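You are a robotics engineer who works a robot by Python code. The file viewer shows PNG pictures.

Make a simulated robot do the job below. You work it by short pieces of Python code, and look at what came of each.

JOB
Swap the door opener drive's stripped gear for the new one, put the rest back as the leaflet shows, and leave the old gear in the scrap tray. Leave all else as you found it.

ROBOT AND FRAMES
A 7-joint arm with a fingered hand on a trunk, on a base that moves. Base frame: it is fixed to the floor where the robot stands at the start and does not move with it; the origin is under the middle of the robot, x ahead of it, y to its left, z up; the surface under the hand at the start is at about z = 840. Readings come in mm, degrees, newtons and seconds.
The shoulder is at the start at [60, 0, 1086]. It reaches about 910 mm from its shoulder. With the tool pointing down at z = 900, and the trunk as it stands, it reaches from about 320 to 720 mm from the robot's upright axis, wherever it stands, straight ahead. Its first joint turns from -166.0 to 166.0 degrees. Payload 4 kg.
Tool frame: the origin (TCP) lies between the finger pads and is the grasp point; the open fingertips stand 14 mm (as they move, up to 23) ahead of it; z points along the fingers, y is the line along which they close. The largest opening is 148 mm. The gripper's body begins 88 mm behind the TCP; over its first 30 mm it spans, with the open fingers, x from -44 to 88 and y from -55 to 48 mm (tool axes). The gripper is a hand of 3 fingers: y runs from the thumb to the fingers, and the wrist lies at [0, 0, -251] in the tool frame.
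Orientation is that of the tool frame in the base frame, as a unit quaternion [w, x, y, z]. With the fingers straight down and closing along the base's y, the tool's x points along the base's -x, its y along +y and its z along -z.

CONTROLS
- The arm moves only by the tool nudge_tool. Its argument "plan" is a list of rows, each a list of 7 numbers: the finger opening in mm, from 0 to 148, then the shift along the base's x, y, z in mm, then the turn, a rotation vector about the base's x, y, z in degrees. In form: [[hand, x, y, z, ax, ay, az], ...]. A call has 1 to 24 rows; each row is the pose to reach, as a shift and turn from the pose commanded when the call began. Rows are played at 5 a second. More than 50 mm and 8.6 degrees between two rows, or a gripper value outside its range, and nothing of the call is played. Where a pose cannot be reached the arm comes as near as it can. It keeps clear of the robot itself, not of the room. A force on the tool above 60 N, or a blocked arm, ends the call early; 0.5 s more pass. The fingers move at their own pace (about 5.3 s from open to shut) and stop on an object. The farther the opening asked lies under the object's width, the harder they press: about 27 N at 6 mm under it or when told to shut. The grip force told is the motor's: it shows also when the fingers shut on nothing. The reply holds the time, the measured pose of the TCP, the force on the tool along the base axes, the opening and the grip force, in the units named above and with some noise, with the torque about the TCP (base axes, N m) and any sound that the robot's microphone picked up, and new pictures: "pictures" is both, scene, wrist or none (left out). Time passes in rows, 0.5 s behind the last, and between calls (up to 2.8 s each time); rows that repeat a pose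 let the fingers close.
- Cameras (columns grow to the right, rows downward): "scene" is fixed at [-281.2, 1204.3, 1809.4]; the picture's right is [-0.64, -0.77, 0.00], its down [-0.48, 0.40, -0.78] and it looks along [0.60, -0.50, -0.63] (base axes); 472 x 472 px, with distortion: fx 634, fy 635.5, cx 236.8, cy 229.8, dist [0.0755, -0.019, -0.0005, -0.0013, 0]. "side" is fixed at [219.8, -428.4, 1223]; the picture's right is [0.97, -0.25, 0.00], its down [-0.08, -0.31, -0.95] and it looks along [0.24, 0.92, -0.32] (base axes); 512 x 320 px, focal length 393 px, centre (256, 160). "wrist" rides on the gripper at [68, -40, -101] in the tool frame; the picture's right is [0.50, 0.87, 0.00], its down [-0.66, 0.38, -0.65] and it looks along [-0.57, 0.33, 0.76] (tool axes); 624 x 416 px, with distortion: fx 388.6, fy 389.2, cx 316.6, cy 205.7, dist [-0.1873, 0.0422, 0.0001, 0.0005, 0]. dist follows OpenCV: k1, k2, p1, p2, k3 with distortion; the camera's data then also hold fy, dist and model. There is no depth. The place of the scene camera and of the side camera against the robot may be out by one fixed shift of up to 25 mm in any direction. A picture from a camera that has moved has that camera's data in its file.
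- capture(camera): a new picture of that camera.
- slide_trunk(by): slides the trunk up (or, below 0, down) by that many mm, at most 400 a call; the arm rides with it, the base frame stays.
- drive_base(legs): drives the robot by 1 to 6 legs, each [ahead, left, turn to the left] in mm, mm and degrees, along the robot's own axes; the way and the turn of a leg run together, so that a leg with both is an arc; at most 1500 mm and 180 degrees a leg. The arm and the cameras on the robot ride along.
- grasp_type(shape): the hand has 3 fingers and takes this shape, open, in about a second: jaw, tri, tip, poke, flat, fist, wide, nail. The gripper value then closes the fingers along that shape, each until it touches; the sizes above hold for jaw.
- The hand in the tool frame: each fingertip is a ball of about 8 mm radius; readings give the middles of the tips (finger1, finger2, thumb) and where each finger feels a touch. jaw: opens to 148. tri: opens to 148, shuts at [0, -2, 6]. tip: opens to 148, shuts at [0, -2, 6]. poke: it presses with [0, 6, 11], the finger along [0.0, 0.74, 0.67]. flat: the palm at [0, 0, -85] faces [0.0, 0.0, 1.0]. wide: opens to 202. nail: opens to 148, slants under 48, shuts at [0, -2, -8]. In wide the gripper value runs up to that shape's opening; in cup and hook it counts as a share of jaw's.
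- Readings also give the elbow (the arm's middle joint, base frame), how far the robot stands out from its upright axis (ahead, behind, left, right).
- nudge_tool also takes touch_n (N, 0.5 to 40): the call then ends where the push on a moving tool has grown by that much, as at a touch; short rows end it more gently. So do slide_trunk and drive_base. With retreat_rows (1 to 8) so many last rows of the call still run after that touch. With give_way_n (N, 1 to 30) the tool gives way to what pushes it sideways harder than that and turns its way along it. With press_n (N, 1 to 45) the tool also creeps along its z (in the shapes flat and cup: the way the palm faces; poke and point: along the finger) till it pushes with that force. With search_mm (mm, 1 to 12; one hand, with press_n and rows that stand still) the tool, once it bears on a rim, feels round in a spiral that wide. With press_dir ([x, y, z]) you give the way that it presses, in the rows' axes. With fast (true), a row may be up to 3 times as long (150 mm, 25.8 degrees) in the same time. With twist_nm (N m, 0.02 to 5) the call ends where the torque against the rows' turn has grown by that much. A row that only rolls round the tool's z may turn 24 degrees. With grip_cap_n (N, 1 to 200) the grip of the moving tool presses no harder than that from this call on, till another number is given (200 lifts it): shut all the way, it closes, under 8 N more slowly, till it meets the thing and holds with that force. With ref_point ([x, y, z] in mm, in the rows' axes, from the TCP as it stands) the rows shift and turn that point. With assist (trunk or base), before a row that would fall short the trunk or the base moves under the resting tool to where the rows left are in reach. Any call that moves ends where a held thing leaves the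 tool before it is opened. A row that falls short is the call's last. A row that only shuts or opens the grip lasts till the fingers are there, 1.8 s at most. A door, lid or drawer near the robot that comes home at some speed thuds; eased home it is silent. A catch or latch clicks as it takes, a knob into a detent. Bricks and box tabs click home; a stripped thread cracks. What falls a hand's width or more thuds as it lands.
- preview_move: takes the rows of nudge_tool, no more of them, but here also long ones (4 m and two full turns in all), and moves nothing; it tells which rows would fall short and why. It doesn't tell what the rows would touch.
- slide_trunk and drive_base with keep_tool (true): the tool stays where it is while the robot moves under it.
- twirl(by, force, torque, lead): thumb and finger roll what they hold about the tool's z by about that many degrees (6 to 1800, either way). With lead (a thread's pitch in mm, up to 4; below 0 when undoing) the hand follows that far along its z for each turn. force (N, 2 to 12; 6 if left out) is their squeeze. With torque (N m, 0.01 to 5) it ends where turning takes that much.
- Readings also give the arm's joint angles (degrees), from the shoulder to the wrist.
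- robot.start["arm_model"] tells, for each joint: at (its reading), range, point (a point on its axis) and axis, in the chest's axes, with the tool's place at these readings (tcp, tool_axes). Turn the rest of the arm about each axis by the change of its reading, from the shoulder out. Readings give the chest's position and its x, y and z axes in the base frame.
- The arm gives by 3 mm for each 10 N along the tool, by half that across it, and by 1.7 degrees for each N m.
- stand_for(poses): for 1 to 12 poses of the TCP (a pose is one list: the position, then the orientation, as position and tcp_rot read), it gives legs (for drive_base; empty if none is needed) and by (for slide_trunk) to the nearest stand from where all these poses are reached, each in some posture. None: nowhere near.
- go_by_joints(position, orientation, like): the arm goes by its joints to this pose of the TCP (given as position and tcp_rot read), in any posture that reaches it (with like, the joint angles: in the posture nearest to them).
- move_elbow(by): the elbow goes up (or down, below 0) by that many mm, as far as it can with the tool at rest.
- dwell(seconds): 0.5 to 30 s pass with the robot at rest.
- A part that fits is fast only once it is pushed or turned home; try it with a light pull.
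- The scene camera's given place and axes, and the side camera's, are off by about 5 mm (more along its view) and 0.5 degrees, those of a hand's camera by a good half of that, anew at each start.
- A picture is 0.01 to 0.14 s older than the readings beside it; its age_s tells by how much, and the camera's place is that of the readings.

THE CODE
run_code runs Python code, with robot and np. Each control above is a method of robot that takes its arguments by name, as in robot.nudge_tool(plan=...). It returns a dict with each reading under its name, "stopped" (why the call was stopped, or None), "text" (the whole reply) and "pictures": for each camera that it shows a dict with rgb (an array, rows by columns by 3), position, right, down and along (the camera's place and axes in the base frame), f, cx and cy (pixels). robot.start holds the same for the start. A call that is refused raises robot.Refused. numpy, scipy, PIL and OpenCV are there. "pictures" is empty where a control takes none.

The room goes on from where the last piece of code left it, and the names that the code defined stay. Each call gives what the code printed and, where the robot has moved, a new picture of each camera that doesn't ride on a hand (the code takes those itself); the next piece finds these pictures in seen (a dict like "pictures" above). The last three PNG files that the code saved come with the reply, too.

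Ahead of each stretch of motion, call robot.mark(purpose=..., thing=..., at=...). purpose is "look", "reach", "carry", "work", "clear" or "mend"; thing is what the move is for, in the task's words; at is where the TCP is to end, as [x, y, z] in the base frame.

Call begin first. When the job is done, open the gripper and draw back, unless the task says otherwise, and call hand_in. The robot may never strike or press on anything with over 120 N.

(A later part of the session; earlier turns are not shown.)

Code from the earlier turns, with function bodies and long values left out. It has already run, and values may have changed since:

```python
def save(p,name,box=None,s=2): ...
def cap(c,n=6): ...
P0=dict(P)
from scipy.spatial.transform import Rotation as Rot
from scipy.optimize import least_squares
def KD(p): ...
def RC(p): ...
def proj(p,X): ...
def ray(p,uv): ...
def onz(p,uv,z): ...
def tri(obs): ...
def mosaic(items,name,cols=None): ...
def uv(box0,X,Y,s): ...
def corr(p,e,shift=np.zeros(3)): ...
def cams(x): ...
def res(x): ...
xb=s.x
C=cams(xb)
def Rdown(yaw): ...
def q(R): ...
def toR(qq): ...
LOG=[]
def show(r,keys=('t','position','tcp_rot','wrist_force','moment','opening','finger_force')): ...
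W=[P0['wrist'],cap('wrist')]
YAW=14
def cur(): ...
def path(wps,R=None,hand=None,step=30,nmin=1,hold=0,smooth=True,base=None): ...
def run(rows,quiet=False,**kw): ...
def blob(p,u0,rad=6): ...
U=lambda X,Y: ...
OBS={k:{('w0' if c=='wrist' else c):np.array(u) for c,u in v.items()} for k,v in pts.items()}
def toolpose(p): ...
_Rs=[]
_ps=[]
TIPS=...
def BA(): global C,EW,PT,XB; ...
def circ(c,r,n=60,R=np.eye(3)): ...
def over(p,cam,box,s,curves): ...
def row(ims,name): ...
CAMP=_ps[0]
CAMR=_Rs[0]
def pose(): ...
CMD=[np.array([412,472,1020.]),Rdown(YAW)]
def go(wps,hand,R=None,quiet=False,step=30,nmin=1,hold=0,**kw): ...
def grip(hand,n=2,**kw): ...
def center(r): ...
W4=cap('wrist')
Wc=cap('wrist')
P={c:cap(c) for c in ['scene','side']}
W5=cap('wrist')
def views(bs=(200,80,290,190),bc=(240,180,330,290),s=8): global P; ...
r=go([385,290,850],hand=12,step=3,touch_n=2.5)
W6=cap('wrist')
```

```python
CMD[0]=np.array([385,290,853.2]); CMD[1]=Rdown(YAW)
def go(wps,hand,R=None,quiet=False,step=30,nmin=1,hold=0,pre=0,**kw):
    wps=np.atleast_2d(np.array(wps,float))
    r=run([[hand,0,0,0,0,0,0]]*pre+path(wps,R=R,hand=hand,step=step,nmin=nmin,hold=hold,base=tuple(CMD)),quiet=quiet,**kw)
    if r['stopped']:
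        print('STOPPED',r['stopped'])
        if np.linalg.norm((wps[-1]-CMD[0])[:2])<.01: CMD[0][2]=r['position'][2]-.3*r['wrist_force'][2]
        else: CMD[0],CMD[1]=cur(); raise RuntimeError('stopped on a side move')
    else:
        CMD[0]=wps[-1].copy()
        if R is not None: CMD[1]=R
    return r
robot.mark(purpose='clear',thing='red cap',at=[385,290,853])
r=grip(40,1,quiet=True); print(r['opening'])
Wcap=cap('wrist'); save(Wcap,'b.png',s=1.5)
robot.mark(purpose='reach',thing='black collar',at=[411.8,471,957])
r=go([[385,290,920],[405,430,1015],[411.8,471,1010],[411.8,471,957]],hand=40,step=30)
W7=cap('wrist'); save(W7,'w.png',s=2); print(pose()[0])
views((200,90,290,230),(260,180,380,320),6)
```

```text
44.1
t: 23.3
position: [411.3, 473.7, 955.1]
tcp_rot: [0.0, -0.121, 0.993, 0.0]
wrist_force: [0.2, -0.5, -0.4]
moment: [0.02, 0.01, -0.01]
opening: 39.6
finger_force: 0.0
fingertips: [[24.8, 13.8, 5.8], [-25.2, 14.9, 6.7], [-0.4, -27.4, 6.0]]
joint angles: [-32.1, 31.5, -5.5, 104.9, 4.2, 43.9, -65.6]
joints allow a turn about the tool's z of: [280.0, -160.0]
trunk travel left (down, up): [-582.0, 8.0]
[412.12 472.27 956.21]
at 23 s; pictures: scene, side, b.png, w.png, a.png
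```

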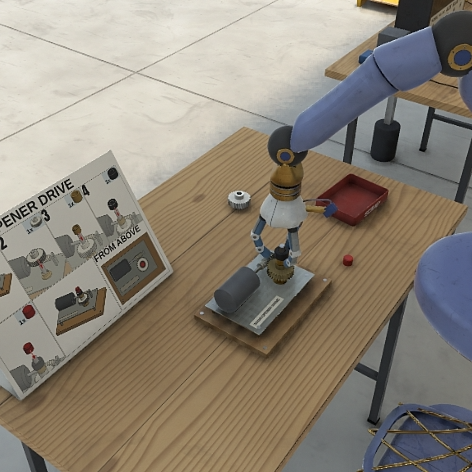

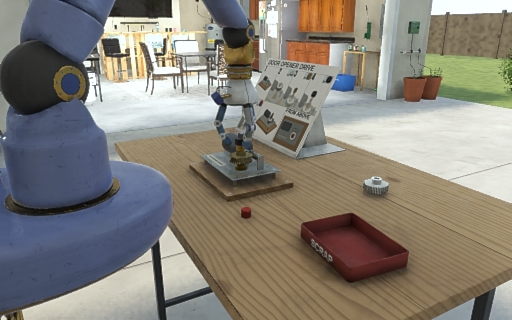

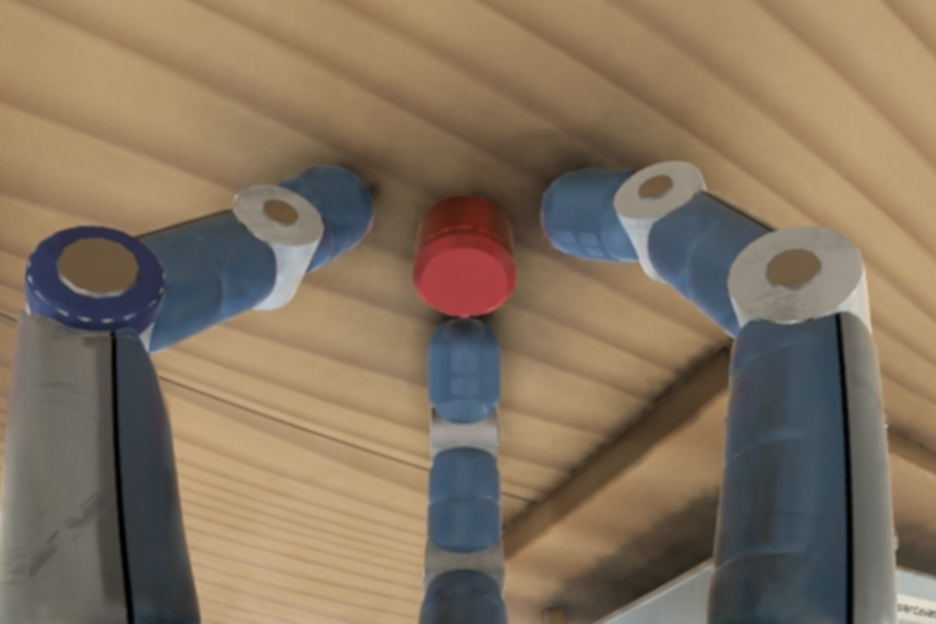

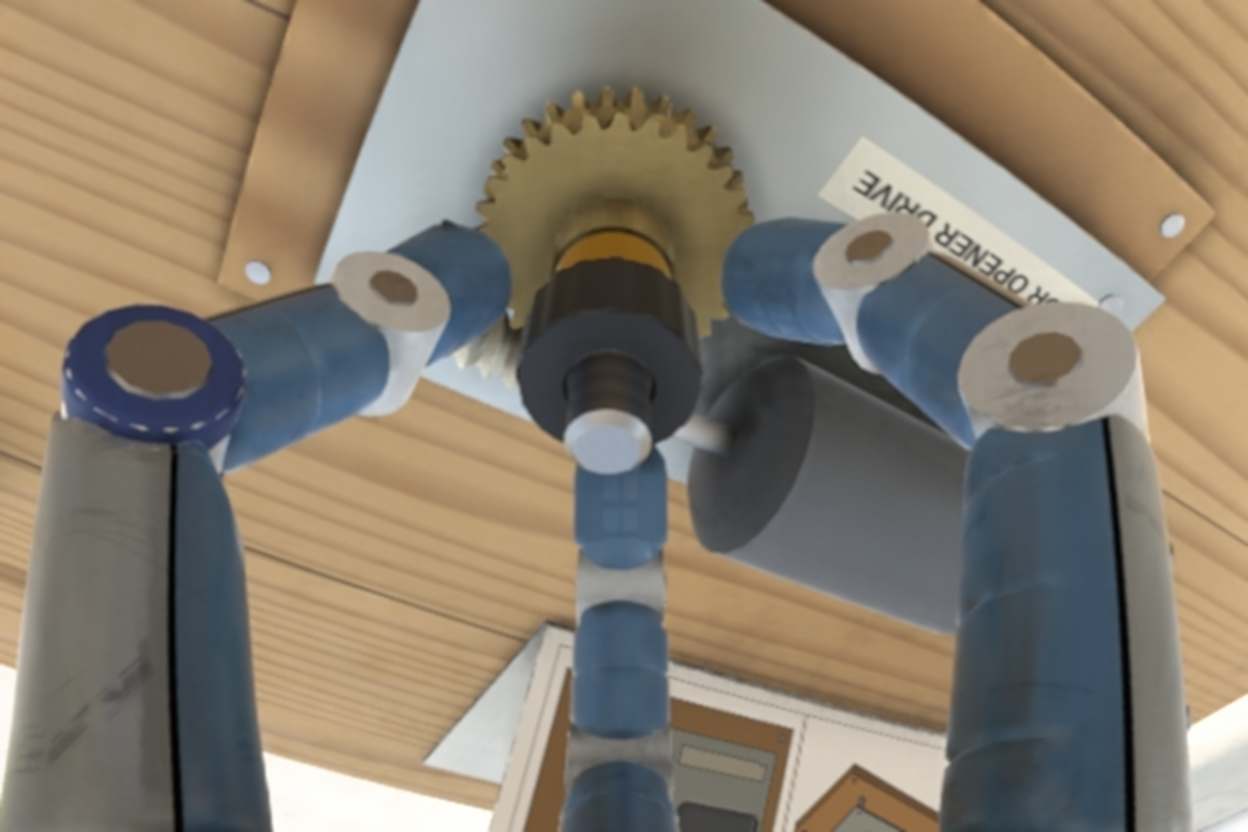

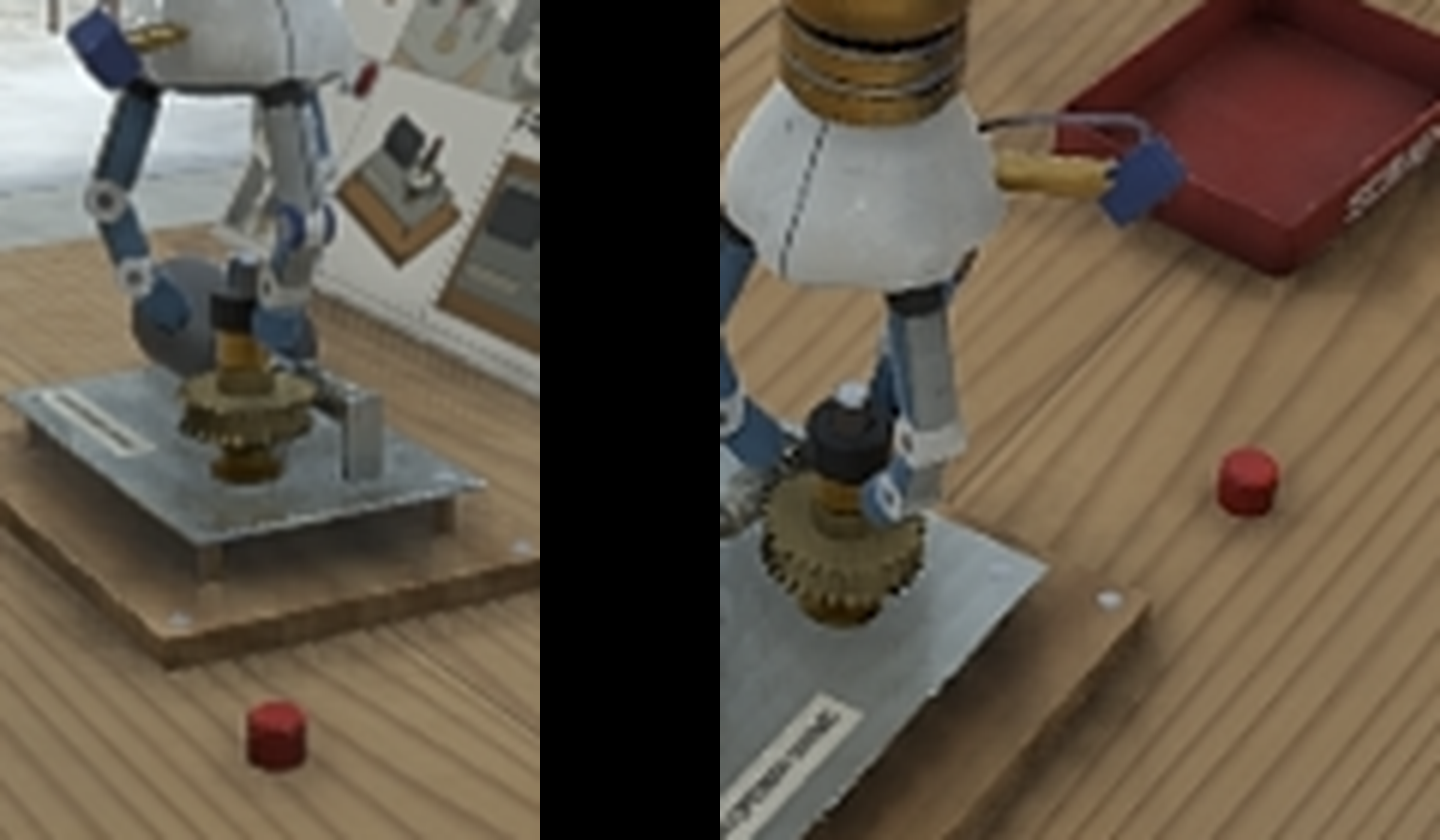

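```python
from scipy.ndimage import map_coordinates, gaussian_filter
def toolcam():
    p=dict(W[0]); p['position']=CAMP; p['right'],p['down'],p['along']=CAMR; return corr(p,EW)
def edges(p,cam,c,r,R=np.eye(3),w=4,n=72,arcs=None):
    a=np.linspace(0,2*np.pi,n,endpoint=False); e=np.c_[np.cos(a),np.sin(a),0*a]@R.T
    u=proj(cam,c+r*e); t=np.roll(u,-1,0)-np.roll(u,1,0); nr=np.c_[t[:,1],-t[:,0]]; nr/=np.linalg.norm(nr,axis=1)[:,None]
    uc=proj(cam,c)[0]; ang=np.degrees(np.arctan2(*(u-uc).T[::-1]))%360   # image angle, 90 = down
    s=np.arange(-w,w+.01,.1); out=[]
    for k in range(n):
        if arcs and not any((ang[k]-a0)%360<=(a1-a0) for a0,a1 in arcs): continue
        q_=u[k]+s[:,None]*nr[k]
        v=np.array([map_coordinates(p['rgb'][...,ch],[q_[:,1],q_[:,0]],order=1) for ch in range(3)])
        g=np.linalg.norm(gaussian_filter(v,(0,6),order=(0,1),mode='nearest'),axis=0); j=g.argmax()
        if 3<j<len(s)-4 and g[j]>.15: out.append(q_[j])
    return np.array(out)
def fitcirc(p,cam,c,r,fix='z',arcs=None,w=4):
    c=np.array(c,float)
    for ww in [w,2.5,2]:
        E=edges(p,cam,c,r,w=ww,arcs=arcs); D=np.array([ray(cam,e) for e in E])
        def f(x):
            z,rr=(c[2],x[2]) if fix=='z' else (x[2],r) if fix=='r' else (c[2],r)
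            X=cam['position']+D*((z-cam['position'][2])/D[:,2])[:,None]; return np.linalg.norm(X[:,:2]-x[:2],axis=1)-rr
        s=least_squares(f,[c[0],c[1],r if fix=='z' else c[2]],loss='cauchy',f_scale=.15); c[:2]=s.x[:2]
        if fix=='z': r=s.x[2]
        elif fix=='r': c[2]=s.x[2]
    return c,round(float(r),2),len(E),round(float(np.median(abs(s.fun))),3)
U2=lambda X,Y: uv((0,0),X,Y,2)
W+= [W4,W5,W7]
OBS['s4']={'w3':blob(W[3],U(514,262),8)}
lab={'w2':[U(650,181),U(633,208),U(798,292)],'w3':[U(1025,74),U(982,133),U(1257,315)],'w5':[U2(828,70),U2(791,122),U2(1019,270)],'w6':[U2(864,136),U2(818,193)]}
for c,L in lab.items():
    for j,u in enumerate(L): OBS.setdefault('l%d'%j,{})[c]=np.array(u)
OBS['s4']={'w3':U(514,262),'w5':U2(397,227),'w0':U(894,484)}
for i in [4,5,6]:
    for k in ['s2','s3']: OBS[k]['w%d'%i]=blob(W[i],proj(corr(W[i],EW),PT[k])[0],10)
import inspect
def BA():
    global XB,PT,C,EW
    names=list(OBS); nW=len(W)
    def cams(x):
        d={'scene':corr(P0['scene'],x[6:12],x[18:21]),'side':corr(P0['side'],x[12:18],x[18:21])}
        for i in range(nW): d['w%d'%i]=corr(W[i],x[:6]+x[21+6*i:27+6*i])
        return d
    o=21+6*nW; TP=[toolpose(p) for p in W]
    def res(x):
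        Cc=cams(x); r=list(x[:o]/np.array([3,3,3,.3,.3,.3]+[4,4,7,.4,.4,.4]*2+[14]*3+[.6,.6,.6,.08,.08,.08]*nW))
        X=x[o:].reshape(-1,3)
        for k,Xk in zip(names,X):
            for c,u in OBS[k].items(): r+=list((proj(Cc[c],Xk)[0]-u)/(.3 if k[0]=='s' else 1 if k in('knot','p1') else .5))
        for c,i,t,u,sg in TIPS: r+=list((proj(Cc[c] if c[0]=='s' else corr(W[i],x[:6]),TP[i][0]+TP[i][1]@t)[0]-u)/sg)
        r+=[(X[2,2]-X[3,2])/.2,(X[2,2]-X[4,2])/.2]
        return np.array(r)
    x0=np.r_[xb[:21],np.zeros(6*nW)]; Cc=cams(x0)
    x0=np.r_[x0,np.ravel([tri([(Cc[c],u) for c,u in OBS[k].items()])[0] for k in names])]
    s=least_squares(res,x0,loss='soft_l1',f_scale=2); XB=s.x; cov=np.sqrt(np.diag(np.linalg.inv(s.jac.T@s.jac)))
    print(s.cost,XB[:6],cov[:6]); PT=dict(zip(names,XB[o:].reshape(-1,3))); C=cams(XB); EW=XB[:6]
    for k,c in zip(names,cov[o:].reshape(-1,3)): print(k,PT[k],c)
BA()
TC=toolcam()
def tool_from_cam(cam):
    Rt=RC(cam).T@RC(TC); return cam['position']-Rt@TC['position'],Rt
for i in [3,4,5,6]: print(i,tool_from_cam(C['w%d'%i])[0],toolpose(W[i])[0])
S=PT['cap'][:2]
for z in [957,959,961]:
    print('collar',[fitcirc(W[i],C['w%d'%i],[*S,z],14,arcs=a) for i,a in [(3,[(160,380)]),(5,[(170,370)]),(6,[(120,420)])]])
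for z in [972,974]:
    print('shaft',[fitcirc(W[i],C['w%d'%i],[*S,z],6,arcs=a) for i,a in [(5,[(185,355)]),(6,None)]])
save(W7,'b.png',(245,100,365,250),8)
```

```text
26.422784314981044 [ 3.38 -0.71  2.78  0.04 -0.22 -0.14] [0.47 0.45 0.65 0.11 0.1  0.12]
cap [412.27 471.63 976.68] [0.62 0.59 0.94]
new [711.43 330.84 875.56] [1.61 1.04 1.53]
s1 [365.54 379.06 855.22] [0.66 0.62 0.81]
s2 [307.64 607.62 855.27] [0.65 0.77 0.81]
s3 [516.51 417.54 855.18] [0.82 0.65 0.82]
p1 [376.73 403.09 876.82] [1.31 1.4  2.01]
knot [797.34 392.48 841.9 ] [2.9  1.95 2.53]
s4 [491.06 444.88 878.69] [1.11 0.65 1.66]
l0 [363.15 506.03 877.36] [0.58 0.88 1.74]
l1 [380.59 509.74 878.16] [0.63 0.93 1.81]
l2 [355.86 605.42 880.14] [0.67 1.22 1.56]
3 [ 413.95  470.8  1018.92] [ 413.95  470.67 1018.08]
4 [413.83 472.   974.08] [413.21 472.11 973.89]
5 [ 413.76  472.36 1004.4 ] [ 414.43  473.03 1004.92]
6 [411.96 472.3  956.  ] [412.12 472.27 956.21]
collar [(array([412.9, 472.1, 957. ]), 14.68, 45, 0.157), (array([413.3 , 472.27, 957.  ]), 15.07, 40, 0.276), (array([413.42, 472.33, 957.  ]), 14.86, 62, 0.2)]
collar [(array([412.2 , 471.42, 959.  ]), 14.5, 45, 0.153), (array([412.09, 471.05, 959.  ]), 14.75, 40, 0.187), (array([412.19, 471.26, 959.  ]), 14.57, 62, 0.198)]
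collar [(array([411.48, 470.76, 961.  ]), 14.3, 45, 0.153), (array([411.7 , 470.82, 961.  ]), 14.64, 40, 0.267), (array([411.  , 470.23, 961.  ]), 14.25, 62, 0.147)]
shaft [(array([412.11, 471.26, 972.  ]), 6.45, 34, 0.004), (array([412.25, 471.26, 972.  ]), 6.4, 72, 0.036)]
shaft [(array([411.26, 470.49, 974.  ]), 6.36, 34, 0.013), (array([411.99, 471.07, 974.  ]), 4.85, 72, 0.066)]
at 23 s; pictures: b.png
```

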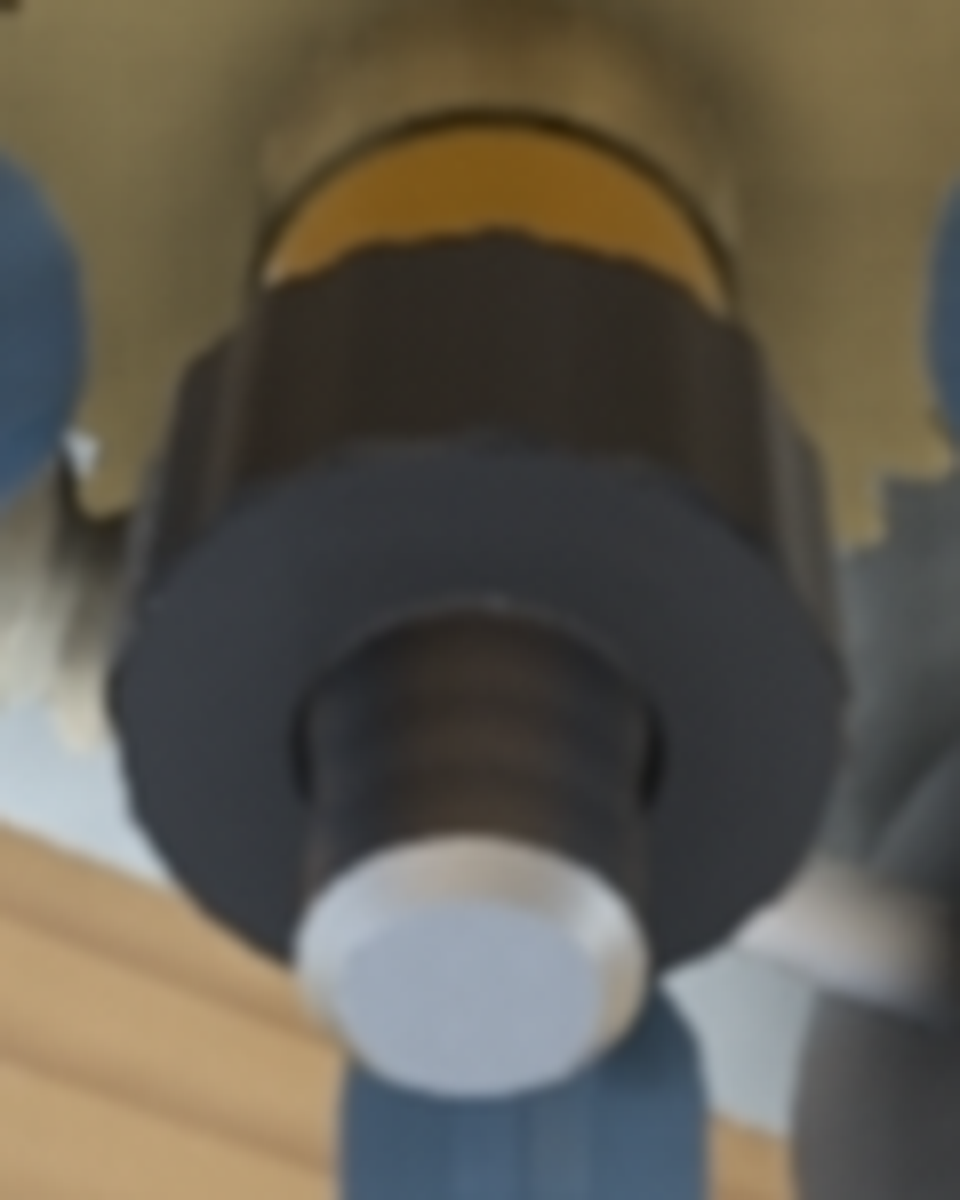

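```python
S=np.array([412.15,471.25]); CMD[0]=np.array([411.96,472.3,956.0])
robot.mark(purpose='reach',thing='black collar',at=[*S,957])
r=go([*S,957],hand=20,hold=1); print(center(r))
Wg=cap('wrist')
robot.mark(purpose='work',thing='black collar',at=[*S,1000])
r=go([*S,1000],hand=20,step=6); print(center(r),pose()[0])
W8=cap('wrist'); mosaic([(Wg,(200,50,420,300),3),(W8,(200,50,420,300),3)],'w.png'); views()
```

```text
t: 24.2
position: [411.4, 471.2, 956.4]
tcp_rot: [0.0, -0.121, 0.993, 0.0]
wrist_force: [-0.7, -0.3, -0.6]
moment: [0.02, 0.01, 0.03]
opening: 23.7
finger_force: 20.9
fingertips: [[18.0, 10.1, 5.8], [-18.7, 10.7, 6.1], [-0.3, -21.2, 5.8]]
touch: [[12.2, 7.2, 5.6], [-12.5, 7.5, 6.3], [-0.5, -14.6, 6.0]]
joint angles: [-32.0, 31.3, -5.5, 105.1, 4.1, 43.8, -65.7]
joints allow a turn about the tool's z of: [280.0, -160.0]
trunk travel left (down, up): [-582.0, 8.0]
(array([-0.52, -0.07,  5.9 ]), np.float64(21.130159001319818), array([411.92, 471.26, 950.5 ]))
t: 26.5
position: [410.8, 470.5, 999.8]
tcp_rot: [0.0, -0.121, 0.993, 0.0]
wrist_force: [-0.4, 0.0, -0.3]
moment: [0.01, -0.01, -0.01]
opening: 26.5
finger_force: 26.8
fingertips: [[17.0, 10.3, 4.6], [-16.8, 10.0, 4.4], [-0.3, -18.7, 6.2]]
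touch: [[11.8, 9.5, 4.7], [-13.9, 6.8, 4.8], [0.5, -14.9, 4.8]]
joint angles: [-32.0, 26.8, -5.6, 103.4, 3.3, 50.0, -65.1]
joints allow a turn about the tool's z of: [280.0, -160.0]
trunk travel left (down, up): [-582.0, 8.0]
(array([0.18, 0.67, 5.07]), np.float64(19.377412636137993), array([410.46, 471.11, 994.73])) [410.75 469.39 999.65]
at 27 s; pictures: scene, side, w.png, a.png
```

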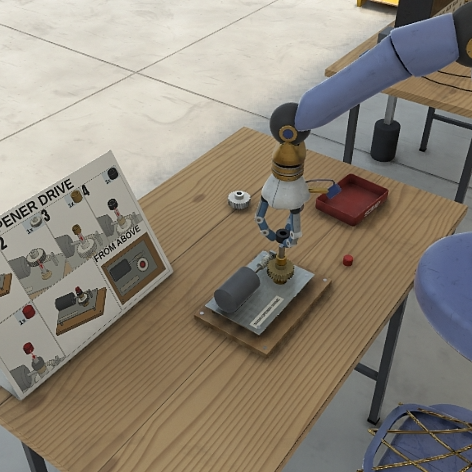

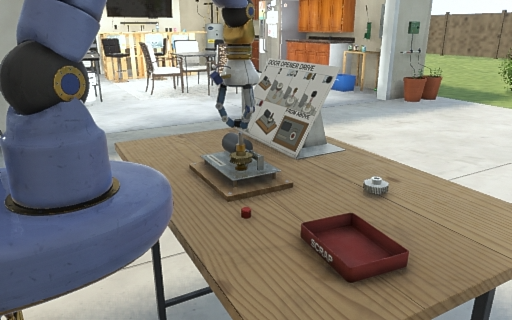

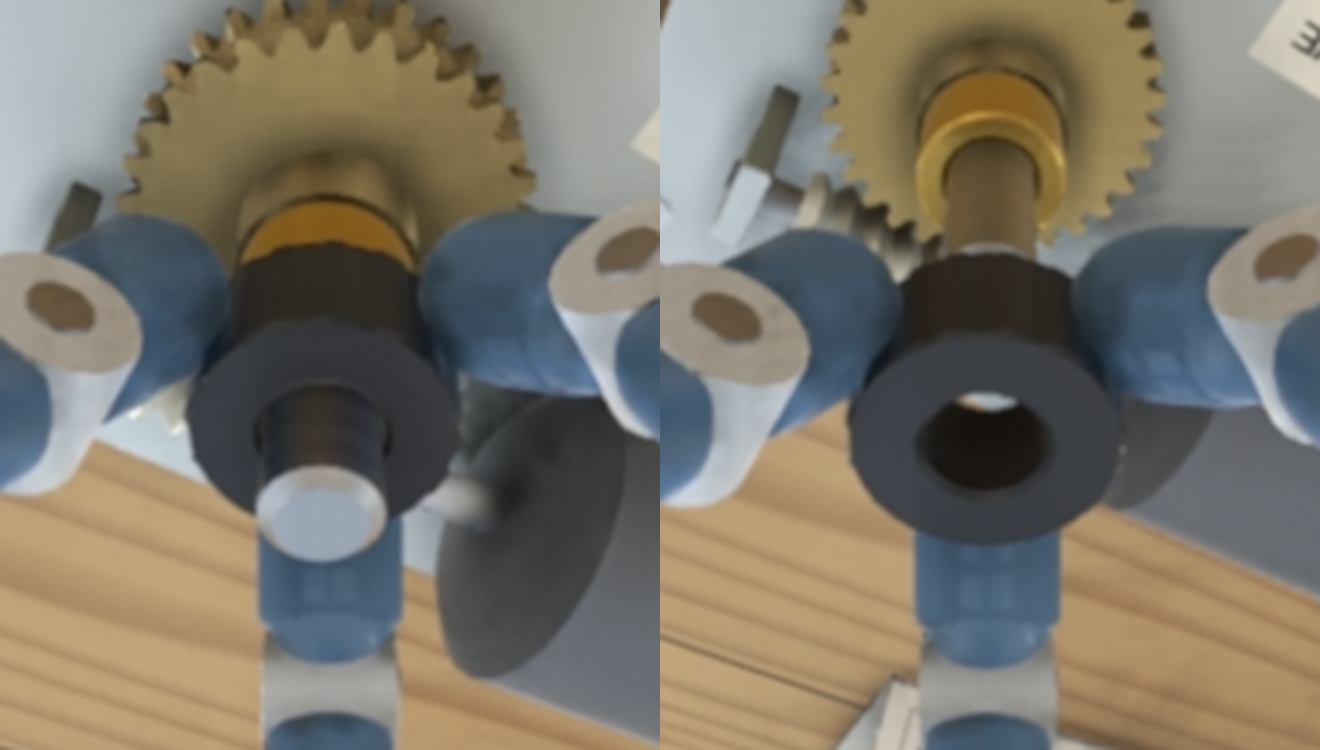

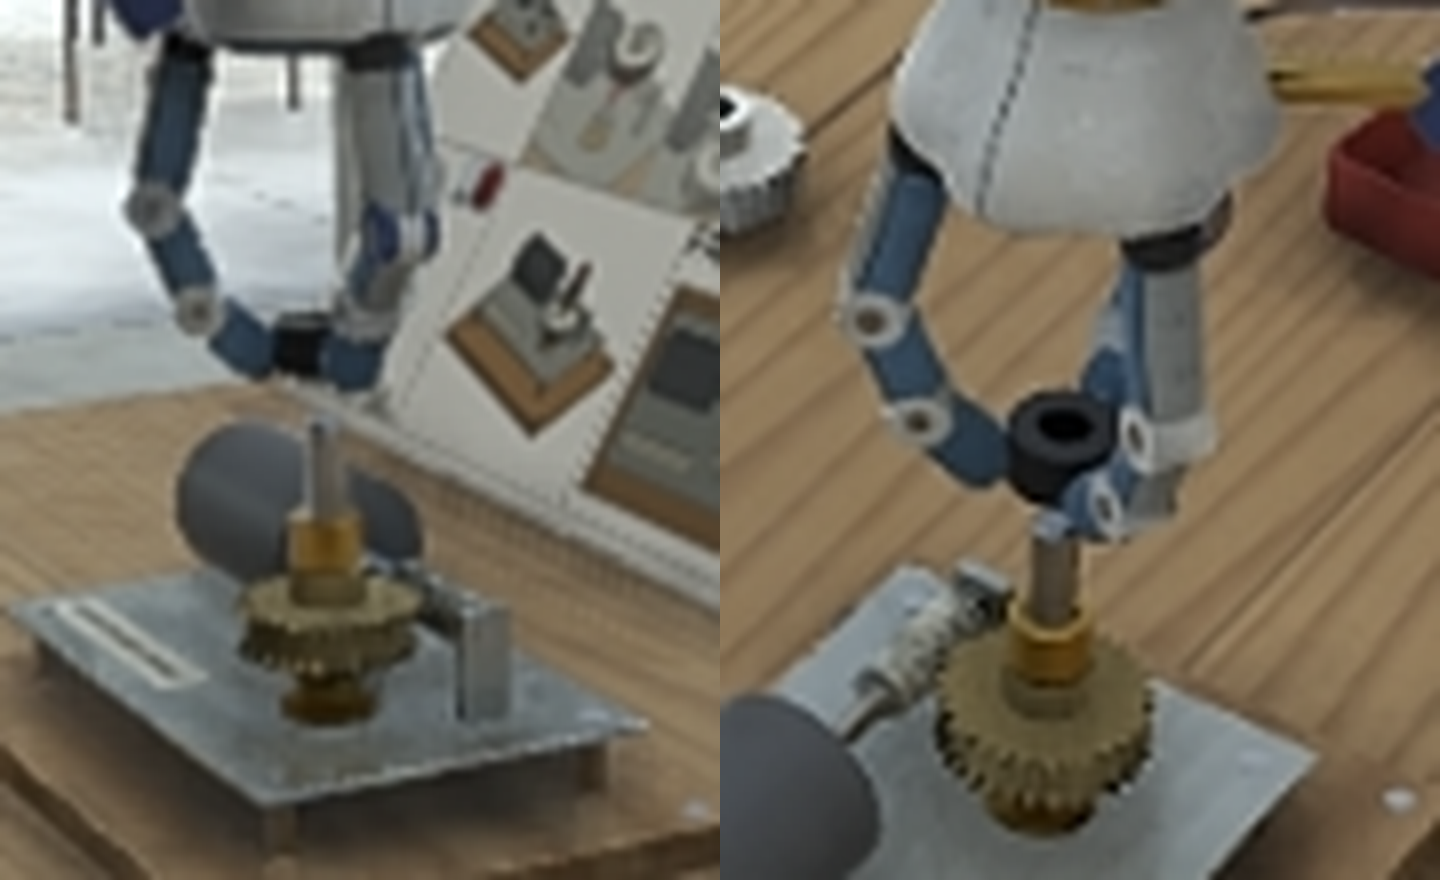

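```python
def locate(p,extra=()):
    cam=corr(p,EW); ob=[]
    for k in ['s2','s3']:
        u=proj(cam,PT[k])[0]
        if 8<u[0]<616 and 8<u[1]<400:
            b=blob(p,u,10)
            if np.linalg.norm(b-u)<4: ob.append((PT[k],b))
    ob+=list(extra)
    def f(e):
        c=corr(cam,e); return np.r_[e/np.array([.7,.7,.7,.06,.06,.06]),np.ravel([(proj(c,X)[0]-u)/.15 for X,u in ob])]
    s=least_squares(f,np.zeros(6)); cam=corr(cam,s.x); print('located',len(ob),round(s.cost,2),tool_from_cam(cam)[0]); return cam
c8=locate(W8); cg=locate(Wg)
for z in [942,944]: print('spacer',fitcirc(W8,c8,[*S,z],11,arcs=[(150,390)]))
robot.mark(purpose='carry',thing='black collar',at=[460,305,854])
r=go([[452,340,975],[460,305,905],[460,305,863]],hand=20,step=35,quiet=True)
r=go([460,305,850],hand=20,step=3,touch_n=2.5); print(center(r),pose()[0])
W9=cap('wrist'); save(W9,'w.png',s=2)
views((230,140,320,240),(275,180,365,280))
```

```text
located 2 2.19 [ 411.46  470.39 1000.21]
located 2 1.45 [411.47 470.97 956.88]
spacer (array([412.4, 471.6, 942. ]), 11.18, 49, 0.051)
spacer (array([412.46, 471.04, 944.  ]), 10.62, 49, 0.148)
t: 30.6
position: [459.7, 306.0, 853.4]
tcp_rot: [0.0, -0.121, 0.993, 0.0]
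wrist_force: [0.2, 0.8, 1.1]
moment: [0.03, -0.01, -0.01]
opening: 26.9
finger_force: 26.3
fingertips: [[17.1, 9.3, 4.7], [-16.6, 9.6, 5.1], [-0.3, -18.7, 6.2]]
touch: [[12.7, 8.2, 4.8], [-13.2, 7.3, 5.0], [1.1, -14.2, 5.1]]
joint angles: [-9.8, 39.7, -5.3, 115.5, 8.0, 25.2, -91.6]
joints allow a turn about the tool's z of: [310.0, -140.0]
trunk travel left (down, up): [-582.0, 8.0]
stopped in row 6: the force on the tool changed by as much as was asked; the commanded pose now lies on the row's line, as far along as the tool got
STOPPED stopped in row 6: the force on the tool changed by as much as was asked; the commanded pose now lies on the row's line, as far along as the tool got
(array([0.17, 0.41, 5.33]), np.float64(19.120393360026128), array([459.44, 306.36, 848.07])) [460.01 303.74 854.36]
at 31 s; pictures: scene, side, w.png, a.png
```

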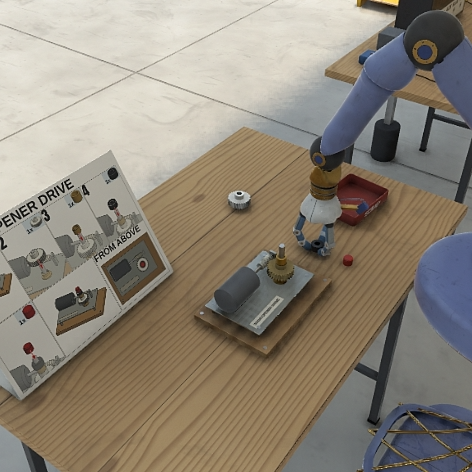

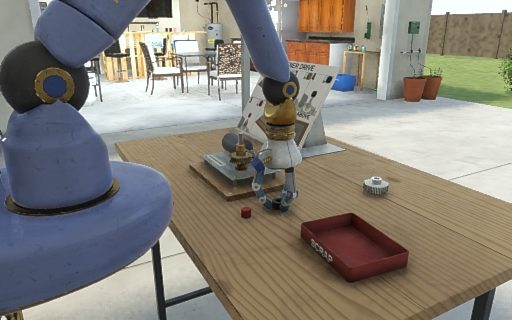

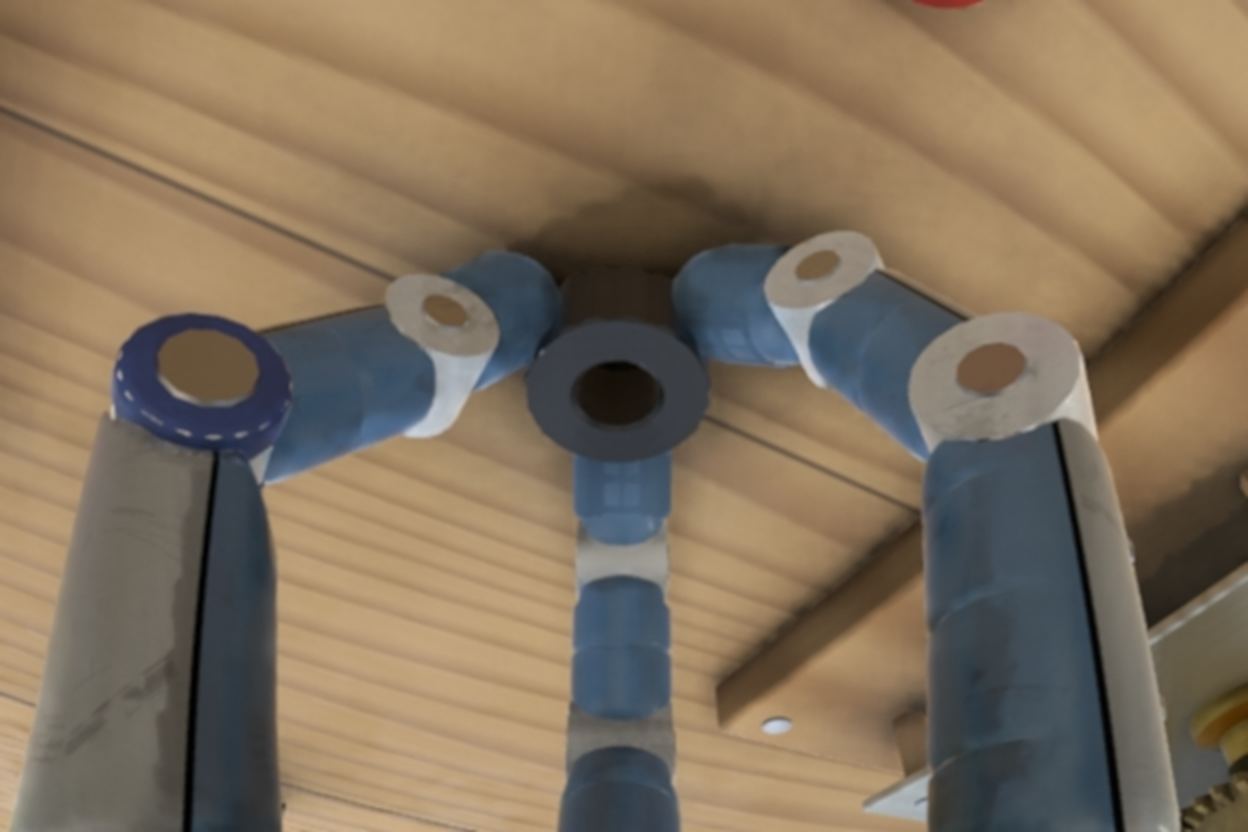

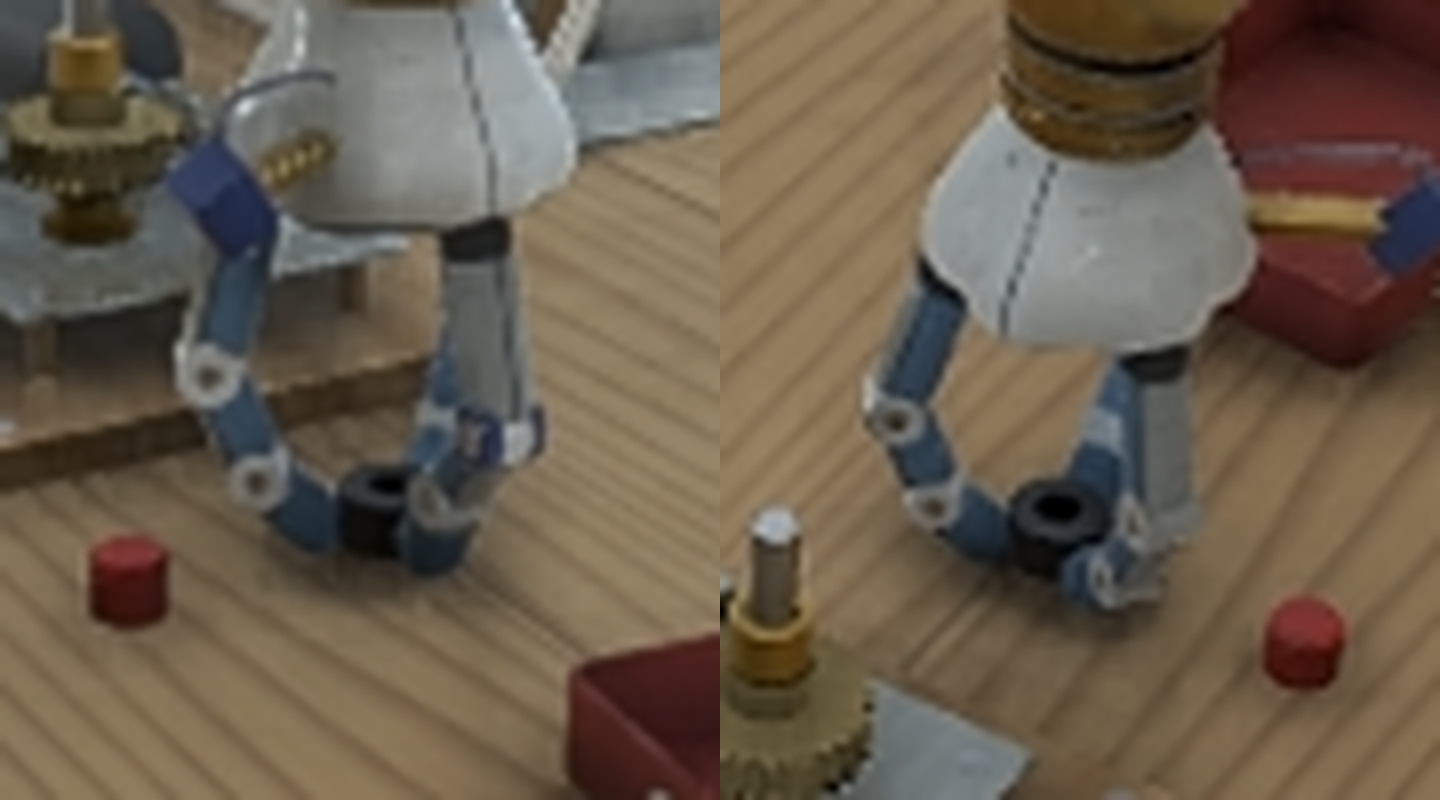

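```python
robot.mark(purpose='clear',thing='black collar',at=[460,305,854])
r=grip(40,1,quiet=True); print(r['opening'],CMD[0])
Wcol=cap('wrist')
robot.mark(purpose='reach',thing='brass spacer',at=[*S,941])
Sc=S+[.4,.2]
r=go([[460,305,920],[424,430,1015],[*Sc,1010],[*Sc,941]],hand=40,step=30)
W10=cap('wrist'); c10=locate(W10)
mosaic([(Wcol,(200,50,420,300),3),(W10,(200,50,420,300),3)],'w.png'); views()
```

```text
40.7 [460.   305.   853.07]
t: 35.5
position: [410.0, 471.2, 941.2]
tcp_rot: [0.0, -0.121, 0.993, -0.001]
wrist_force: [0.5, 1.1, 0.2]
moment: [-0.05, -0.01, -0.02]
opening: 39.7
finger_force: 0.0
fingertips: [[25.2, 14.0, 5.7], [-24.7, 14.7, 6.3], [-0.6, -28.2, 6.2]]
joint angles: [-31.5, 32.9, -4.9, 105.7, 4.0, 41.6, -65.6]
joints allow a turn about the tool's z of: [280.0, -160.0]
trunk travel left (down, up): [-582.0, 8.0]
located 1 2.33 [410.73 470.1  940.92]
at 36 s; pictures: scene, side, w.png, a.png
```

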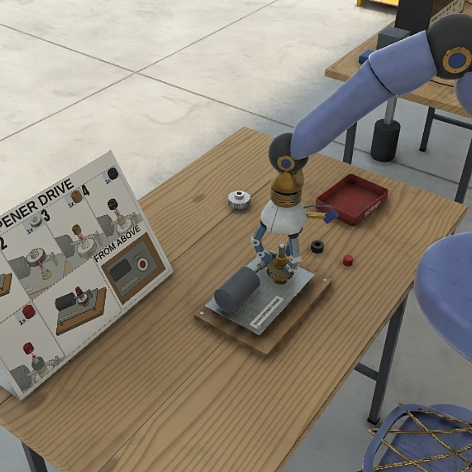

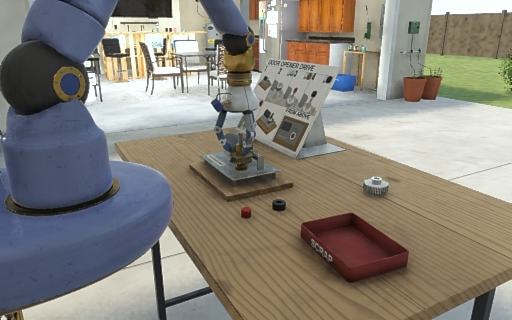

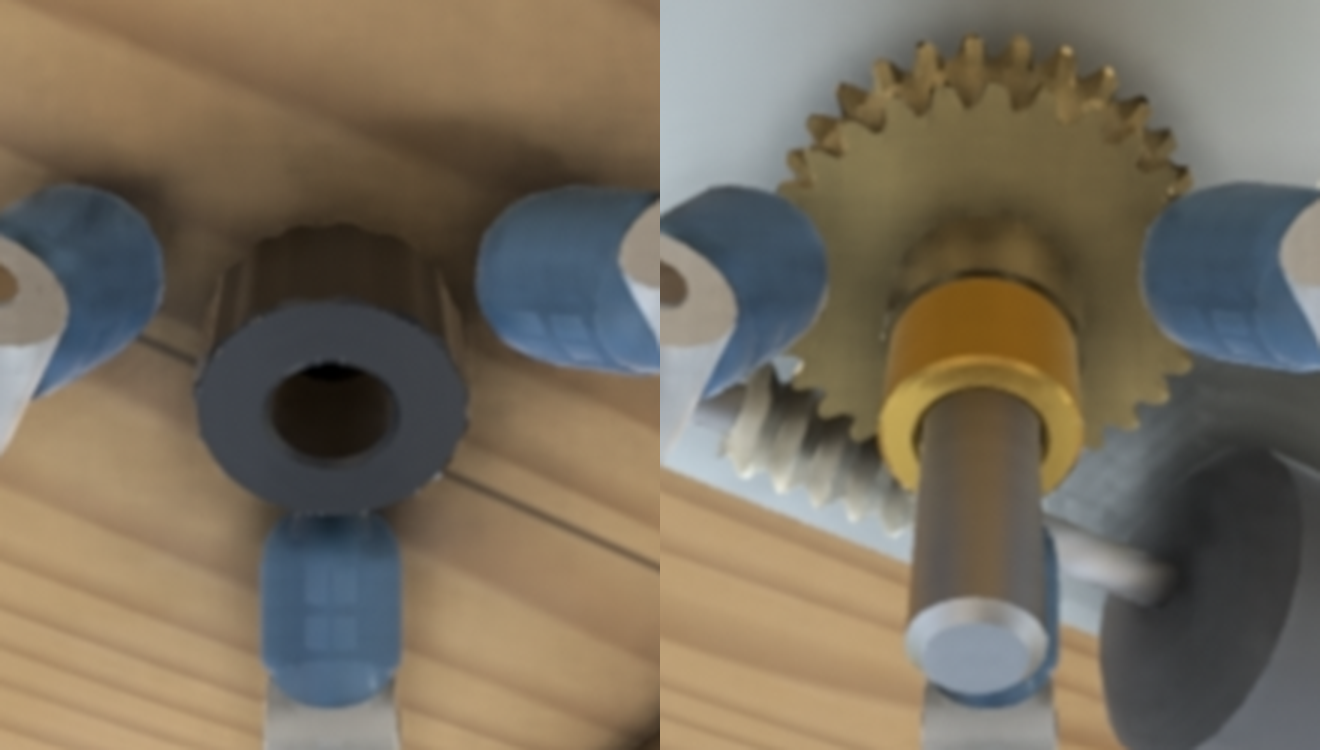

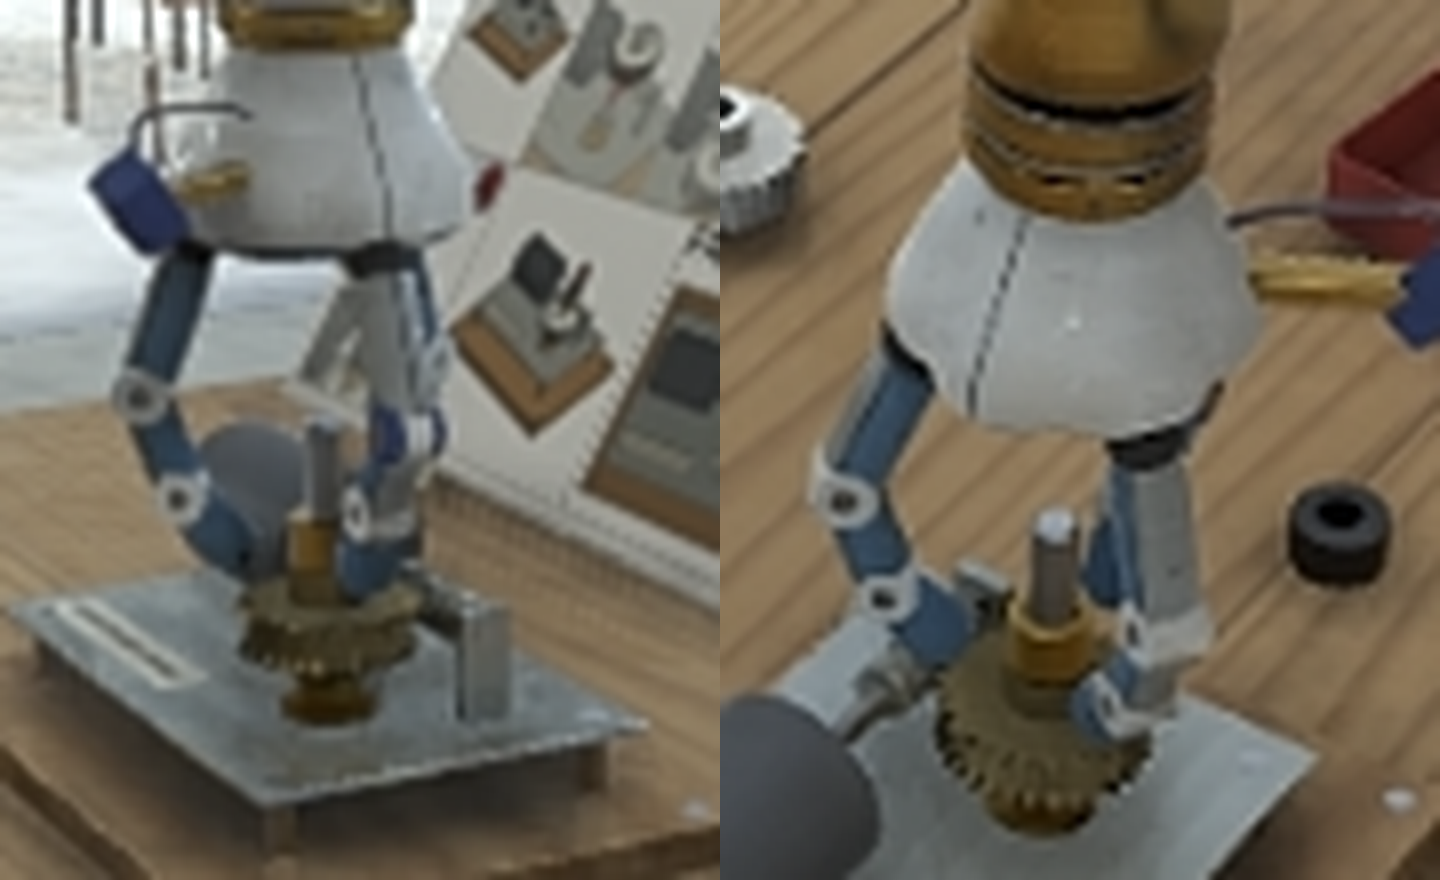

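```python
def locate_shaft(p,arcs=None):
    cam=locate(p)
    c,r_,n,e=fitcirc(p,cam,[*S,972.2],6.39,fix='r',arcs=arcs or [(150,390)],w=3)
    c2,r2,n2,e2=fitcirc(p,cam,[*S,972.2],6.39,fix='z',arcs=arcs or [(150,390)],w=3)
    print(' shaft fit',c,n,e,c2,r2,e2)
    return locate(p,[(np.r_[S,972.2],proj(cam,c2)[0])])
c10=locate_shaft(W10)
print('spacer top',fitcirc(W10,c10,[*S,942.4],11,arcs=[(140,400)]))
for z in [925,927]: print('spacer bottom',fitcirc(W10,c10,[*S,z],11,fix='both',arcs=[(210,330)]))
row([over(W10,c10,(230,50,390,290),5,[circ([*S,z],r) for z,r in [(972.2,6.39),(942.4,11),(926.5,11),(926,12),(915,12),(915,28.5),(899,28.5)]])],'w.png')
```

```text
located 1 2.33 [410.73 470.1  940.92]
 shaft fit [412.56 471.41 971.27] 52 0.031 [411.75 470.69 972.2 ] 6.3 0.032
located 2 4.46 [410.83 470.32 941.27]
spacer top (array([412.63, 471.65, 942.4 ]), 11.09, 55, 0.036)
spacer bottom (array([412.4 , 472.69, 925.  ]), 11.0, 22, 0.209)
spacer bottom (array([412.78, 471.71, 927.  ]), 11.0, 22, 0.032)
at 36 s; pictures: w.png
```

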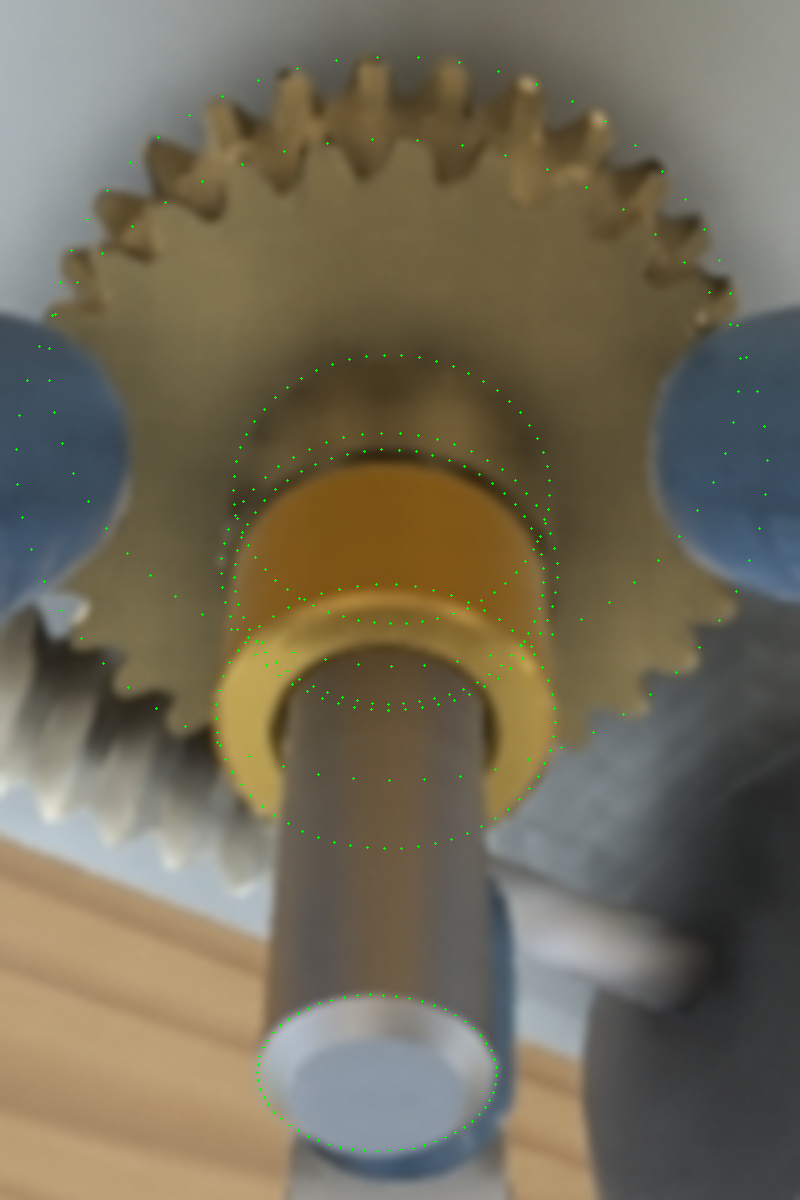

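```python
CMD[0]=np.array([410.8,470.3,941.2])
robot.mark(purpose='reach',thing='brass spacer',at=[*S,941.5])
r=go([*S,941.5],hand=14,hold=1,quiet=True); print(r['opening'],r['finger_force'],r.get('touch'))
if not r.get('touch') or any(t is None for t in r['touch']): r=grip(14,1,quiet=True); print(r['opening'],r['finger_force'],r.get('touch'))
print(center(r))
robot.mark(purpose='work',thing='brass spacer',at=[*S,1000])
r=go([*S,1000],hand=14,step=8); print(center(r),pose()[0])
W11=cap('wrist'); locate(W11); save(W11,'w.png',s=2); views()
```

```text
18.1 10.6 [[10.4, 4.8, 6.8], [-9.0, 4.3, 6.1], [0.6, -11.1, 6.0]]
(array([0.14, 0.11, 6.27]), np.float64(17.023806097870615), array([411.84, 471.37, 935.23]))
t: 38.8
position: [413.1, 473.0, 1000.9]
tcp_rot: [0.0, -0.121, 0.993, 0.0]
wrist_force: [0.2, -0.1, -0.1]
moment: [0.07, -0.01, -0.01]
opening: 19.0
finger_force: 16.0
fingertips: [[14.9, 9.2, 4.4], [-13.6, 8.2, 3.6], [0.0, -15.5, 5.8]]
touch: [[11.7, 4.8, 5.3], [-7.9, 6.4, 5.2], [-1.1, -11.2, 4.9]]
joint angles: [-31.4, 27.0, -4.9, 102.8, 2.9, 50.3, -64.8]
joints allow a turn about the tool's z of: [280.0, -160.0]
trunk travel left (down, up): [-582.0, 8.0]
(array([0.93, 0.78, 4.6 ]), np.float64(16.310887750833768), array([412.01, 473.54, 996.3 ])) [ 413.51  472.53 1000.32]
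located 2 1.87 [ 412.87  471.8  1000.76]
at 39 s; pictures: scene, side, w.png, a.png
```

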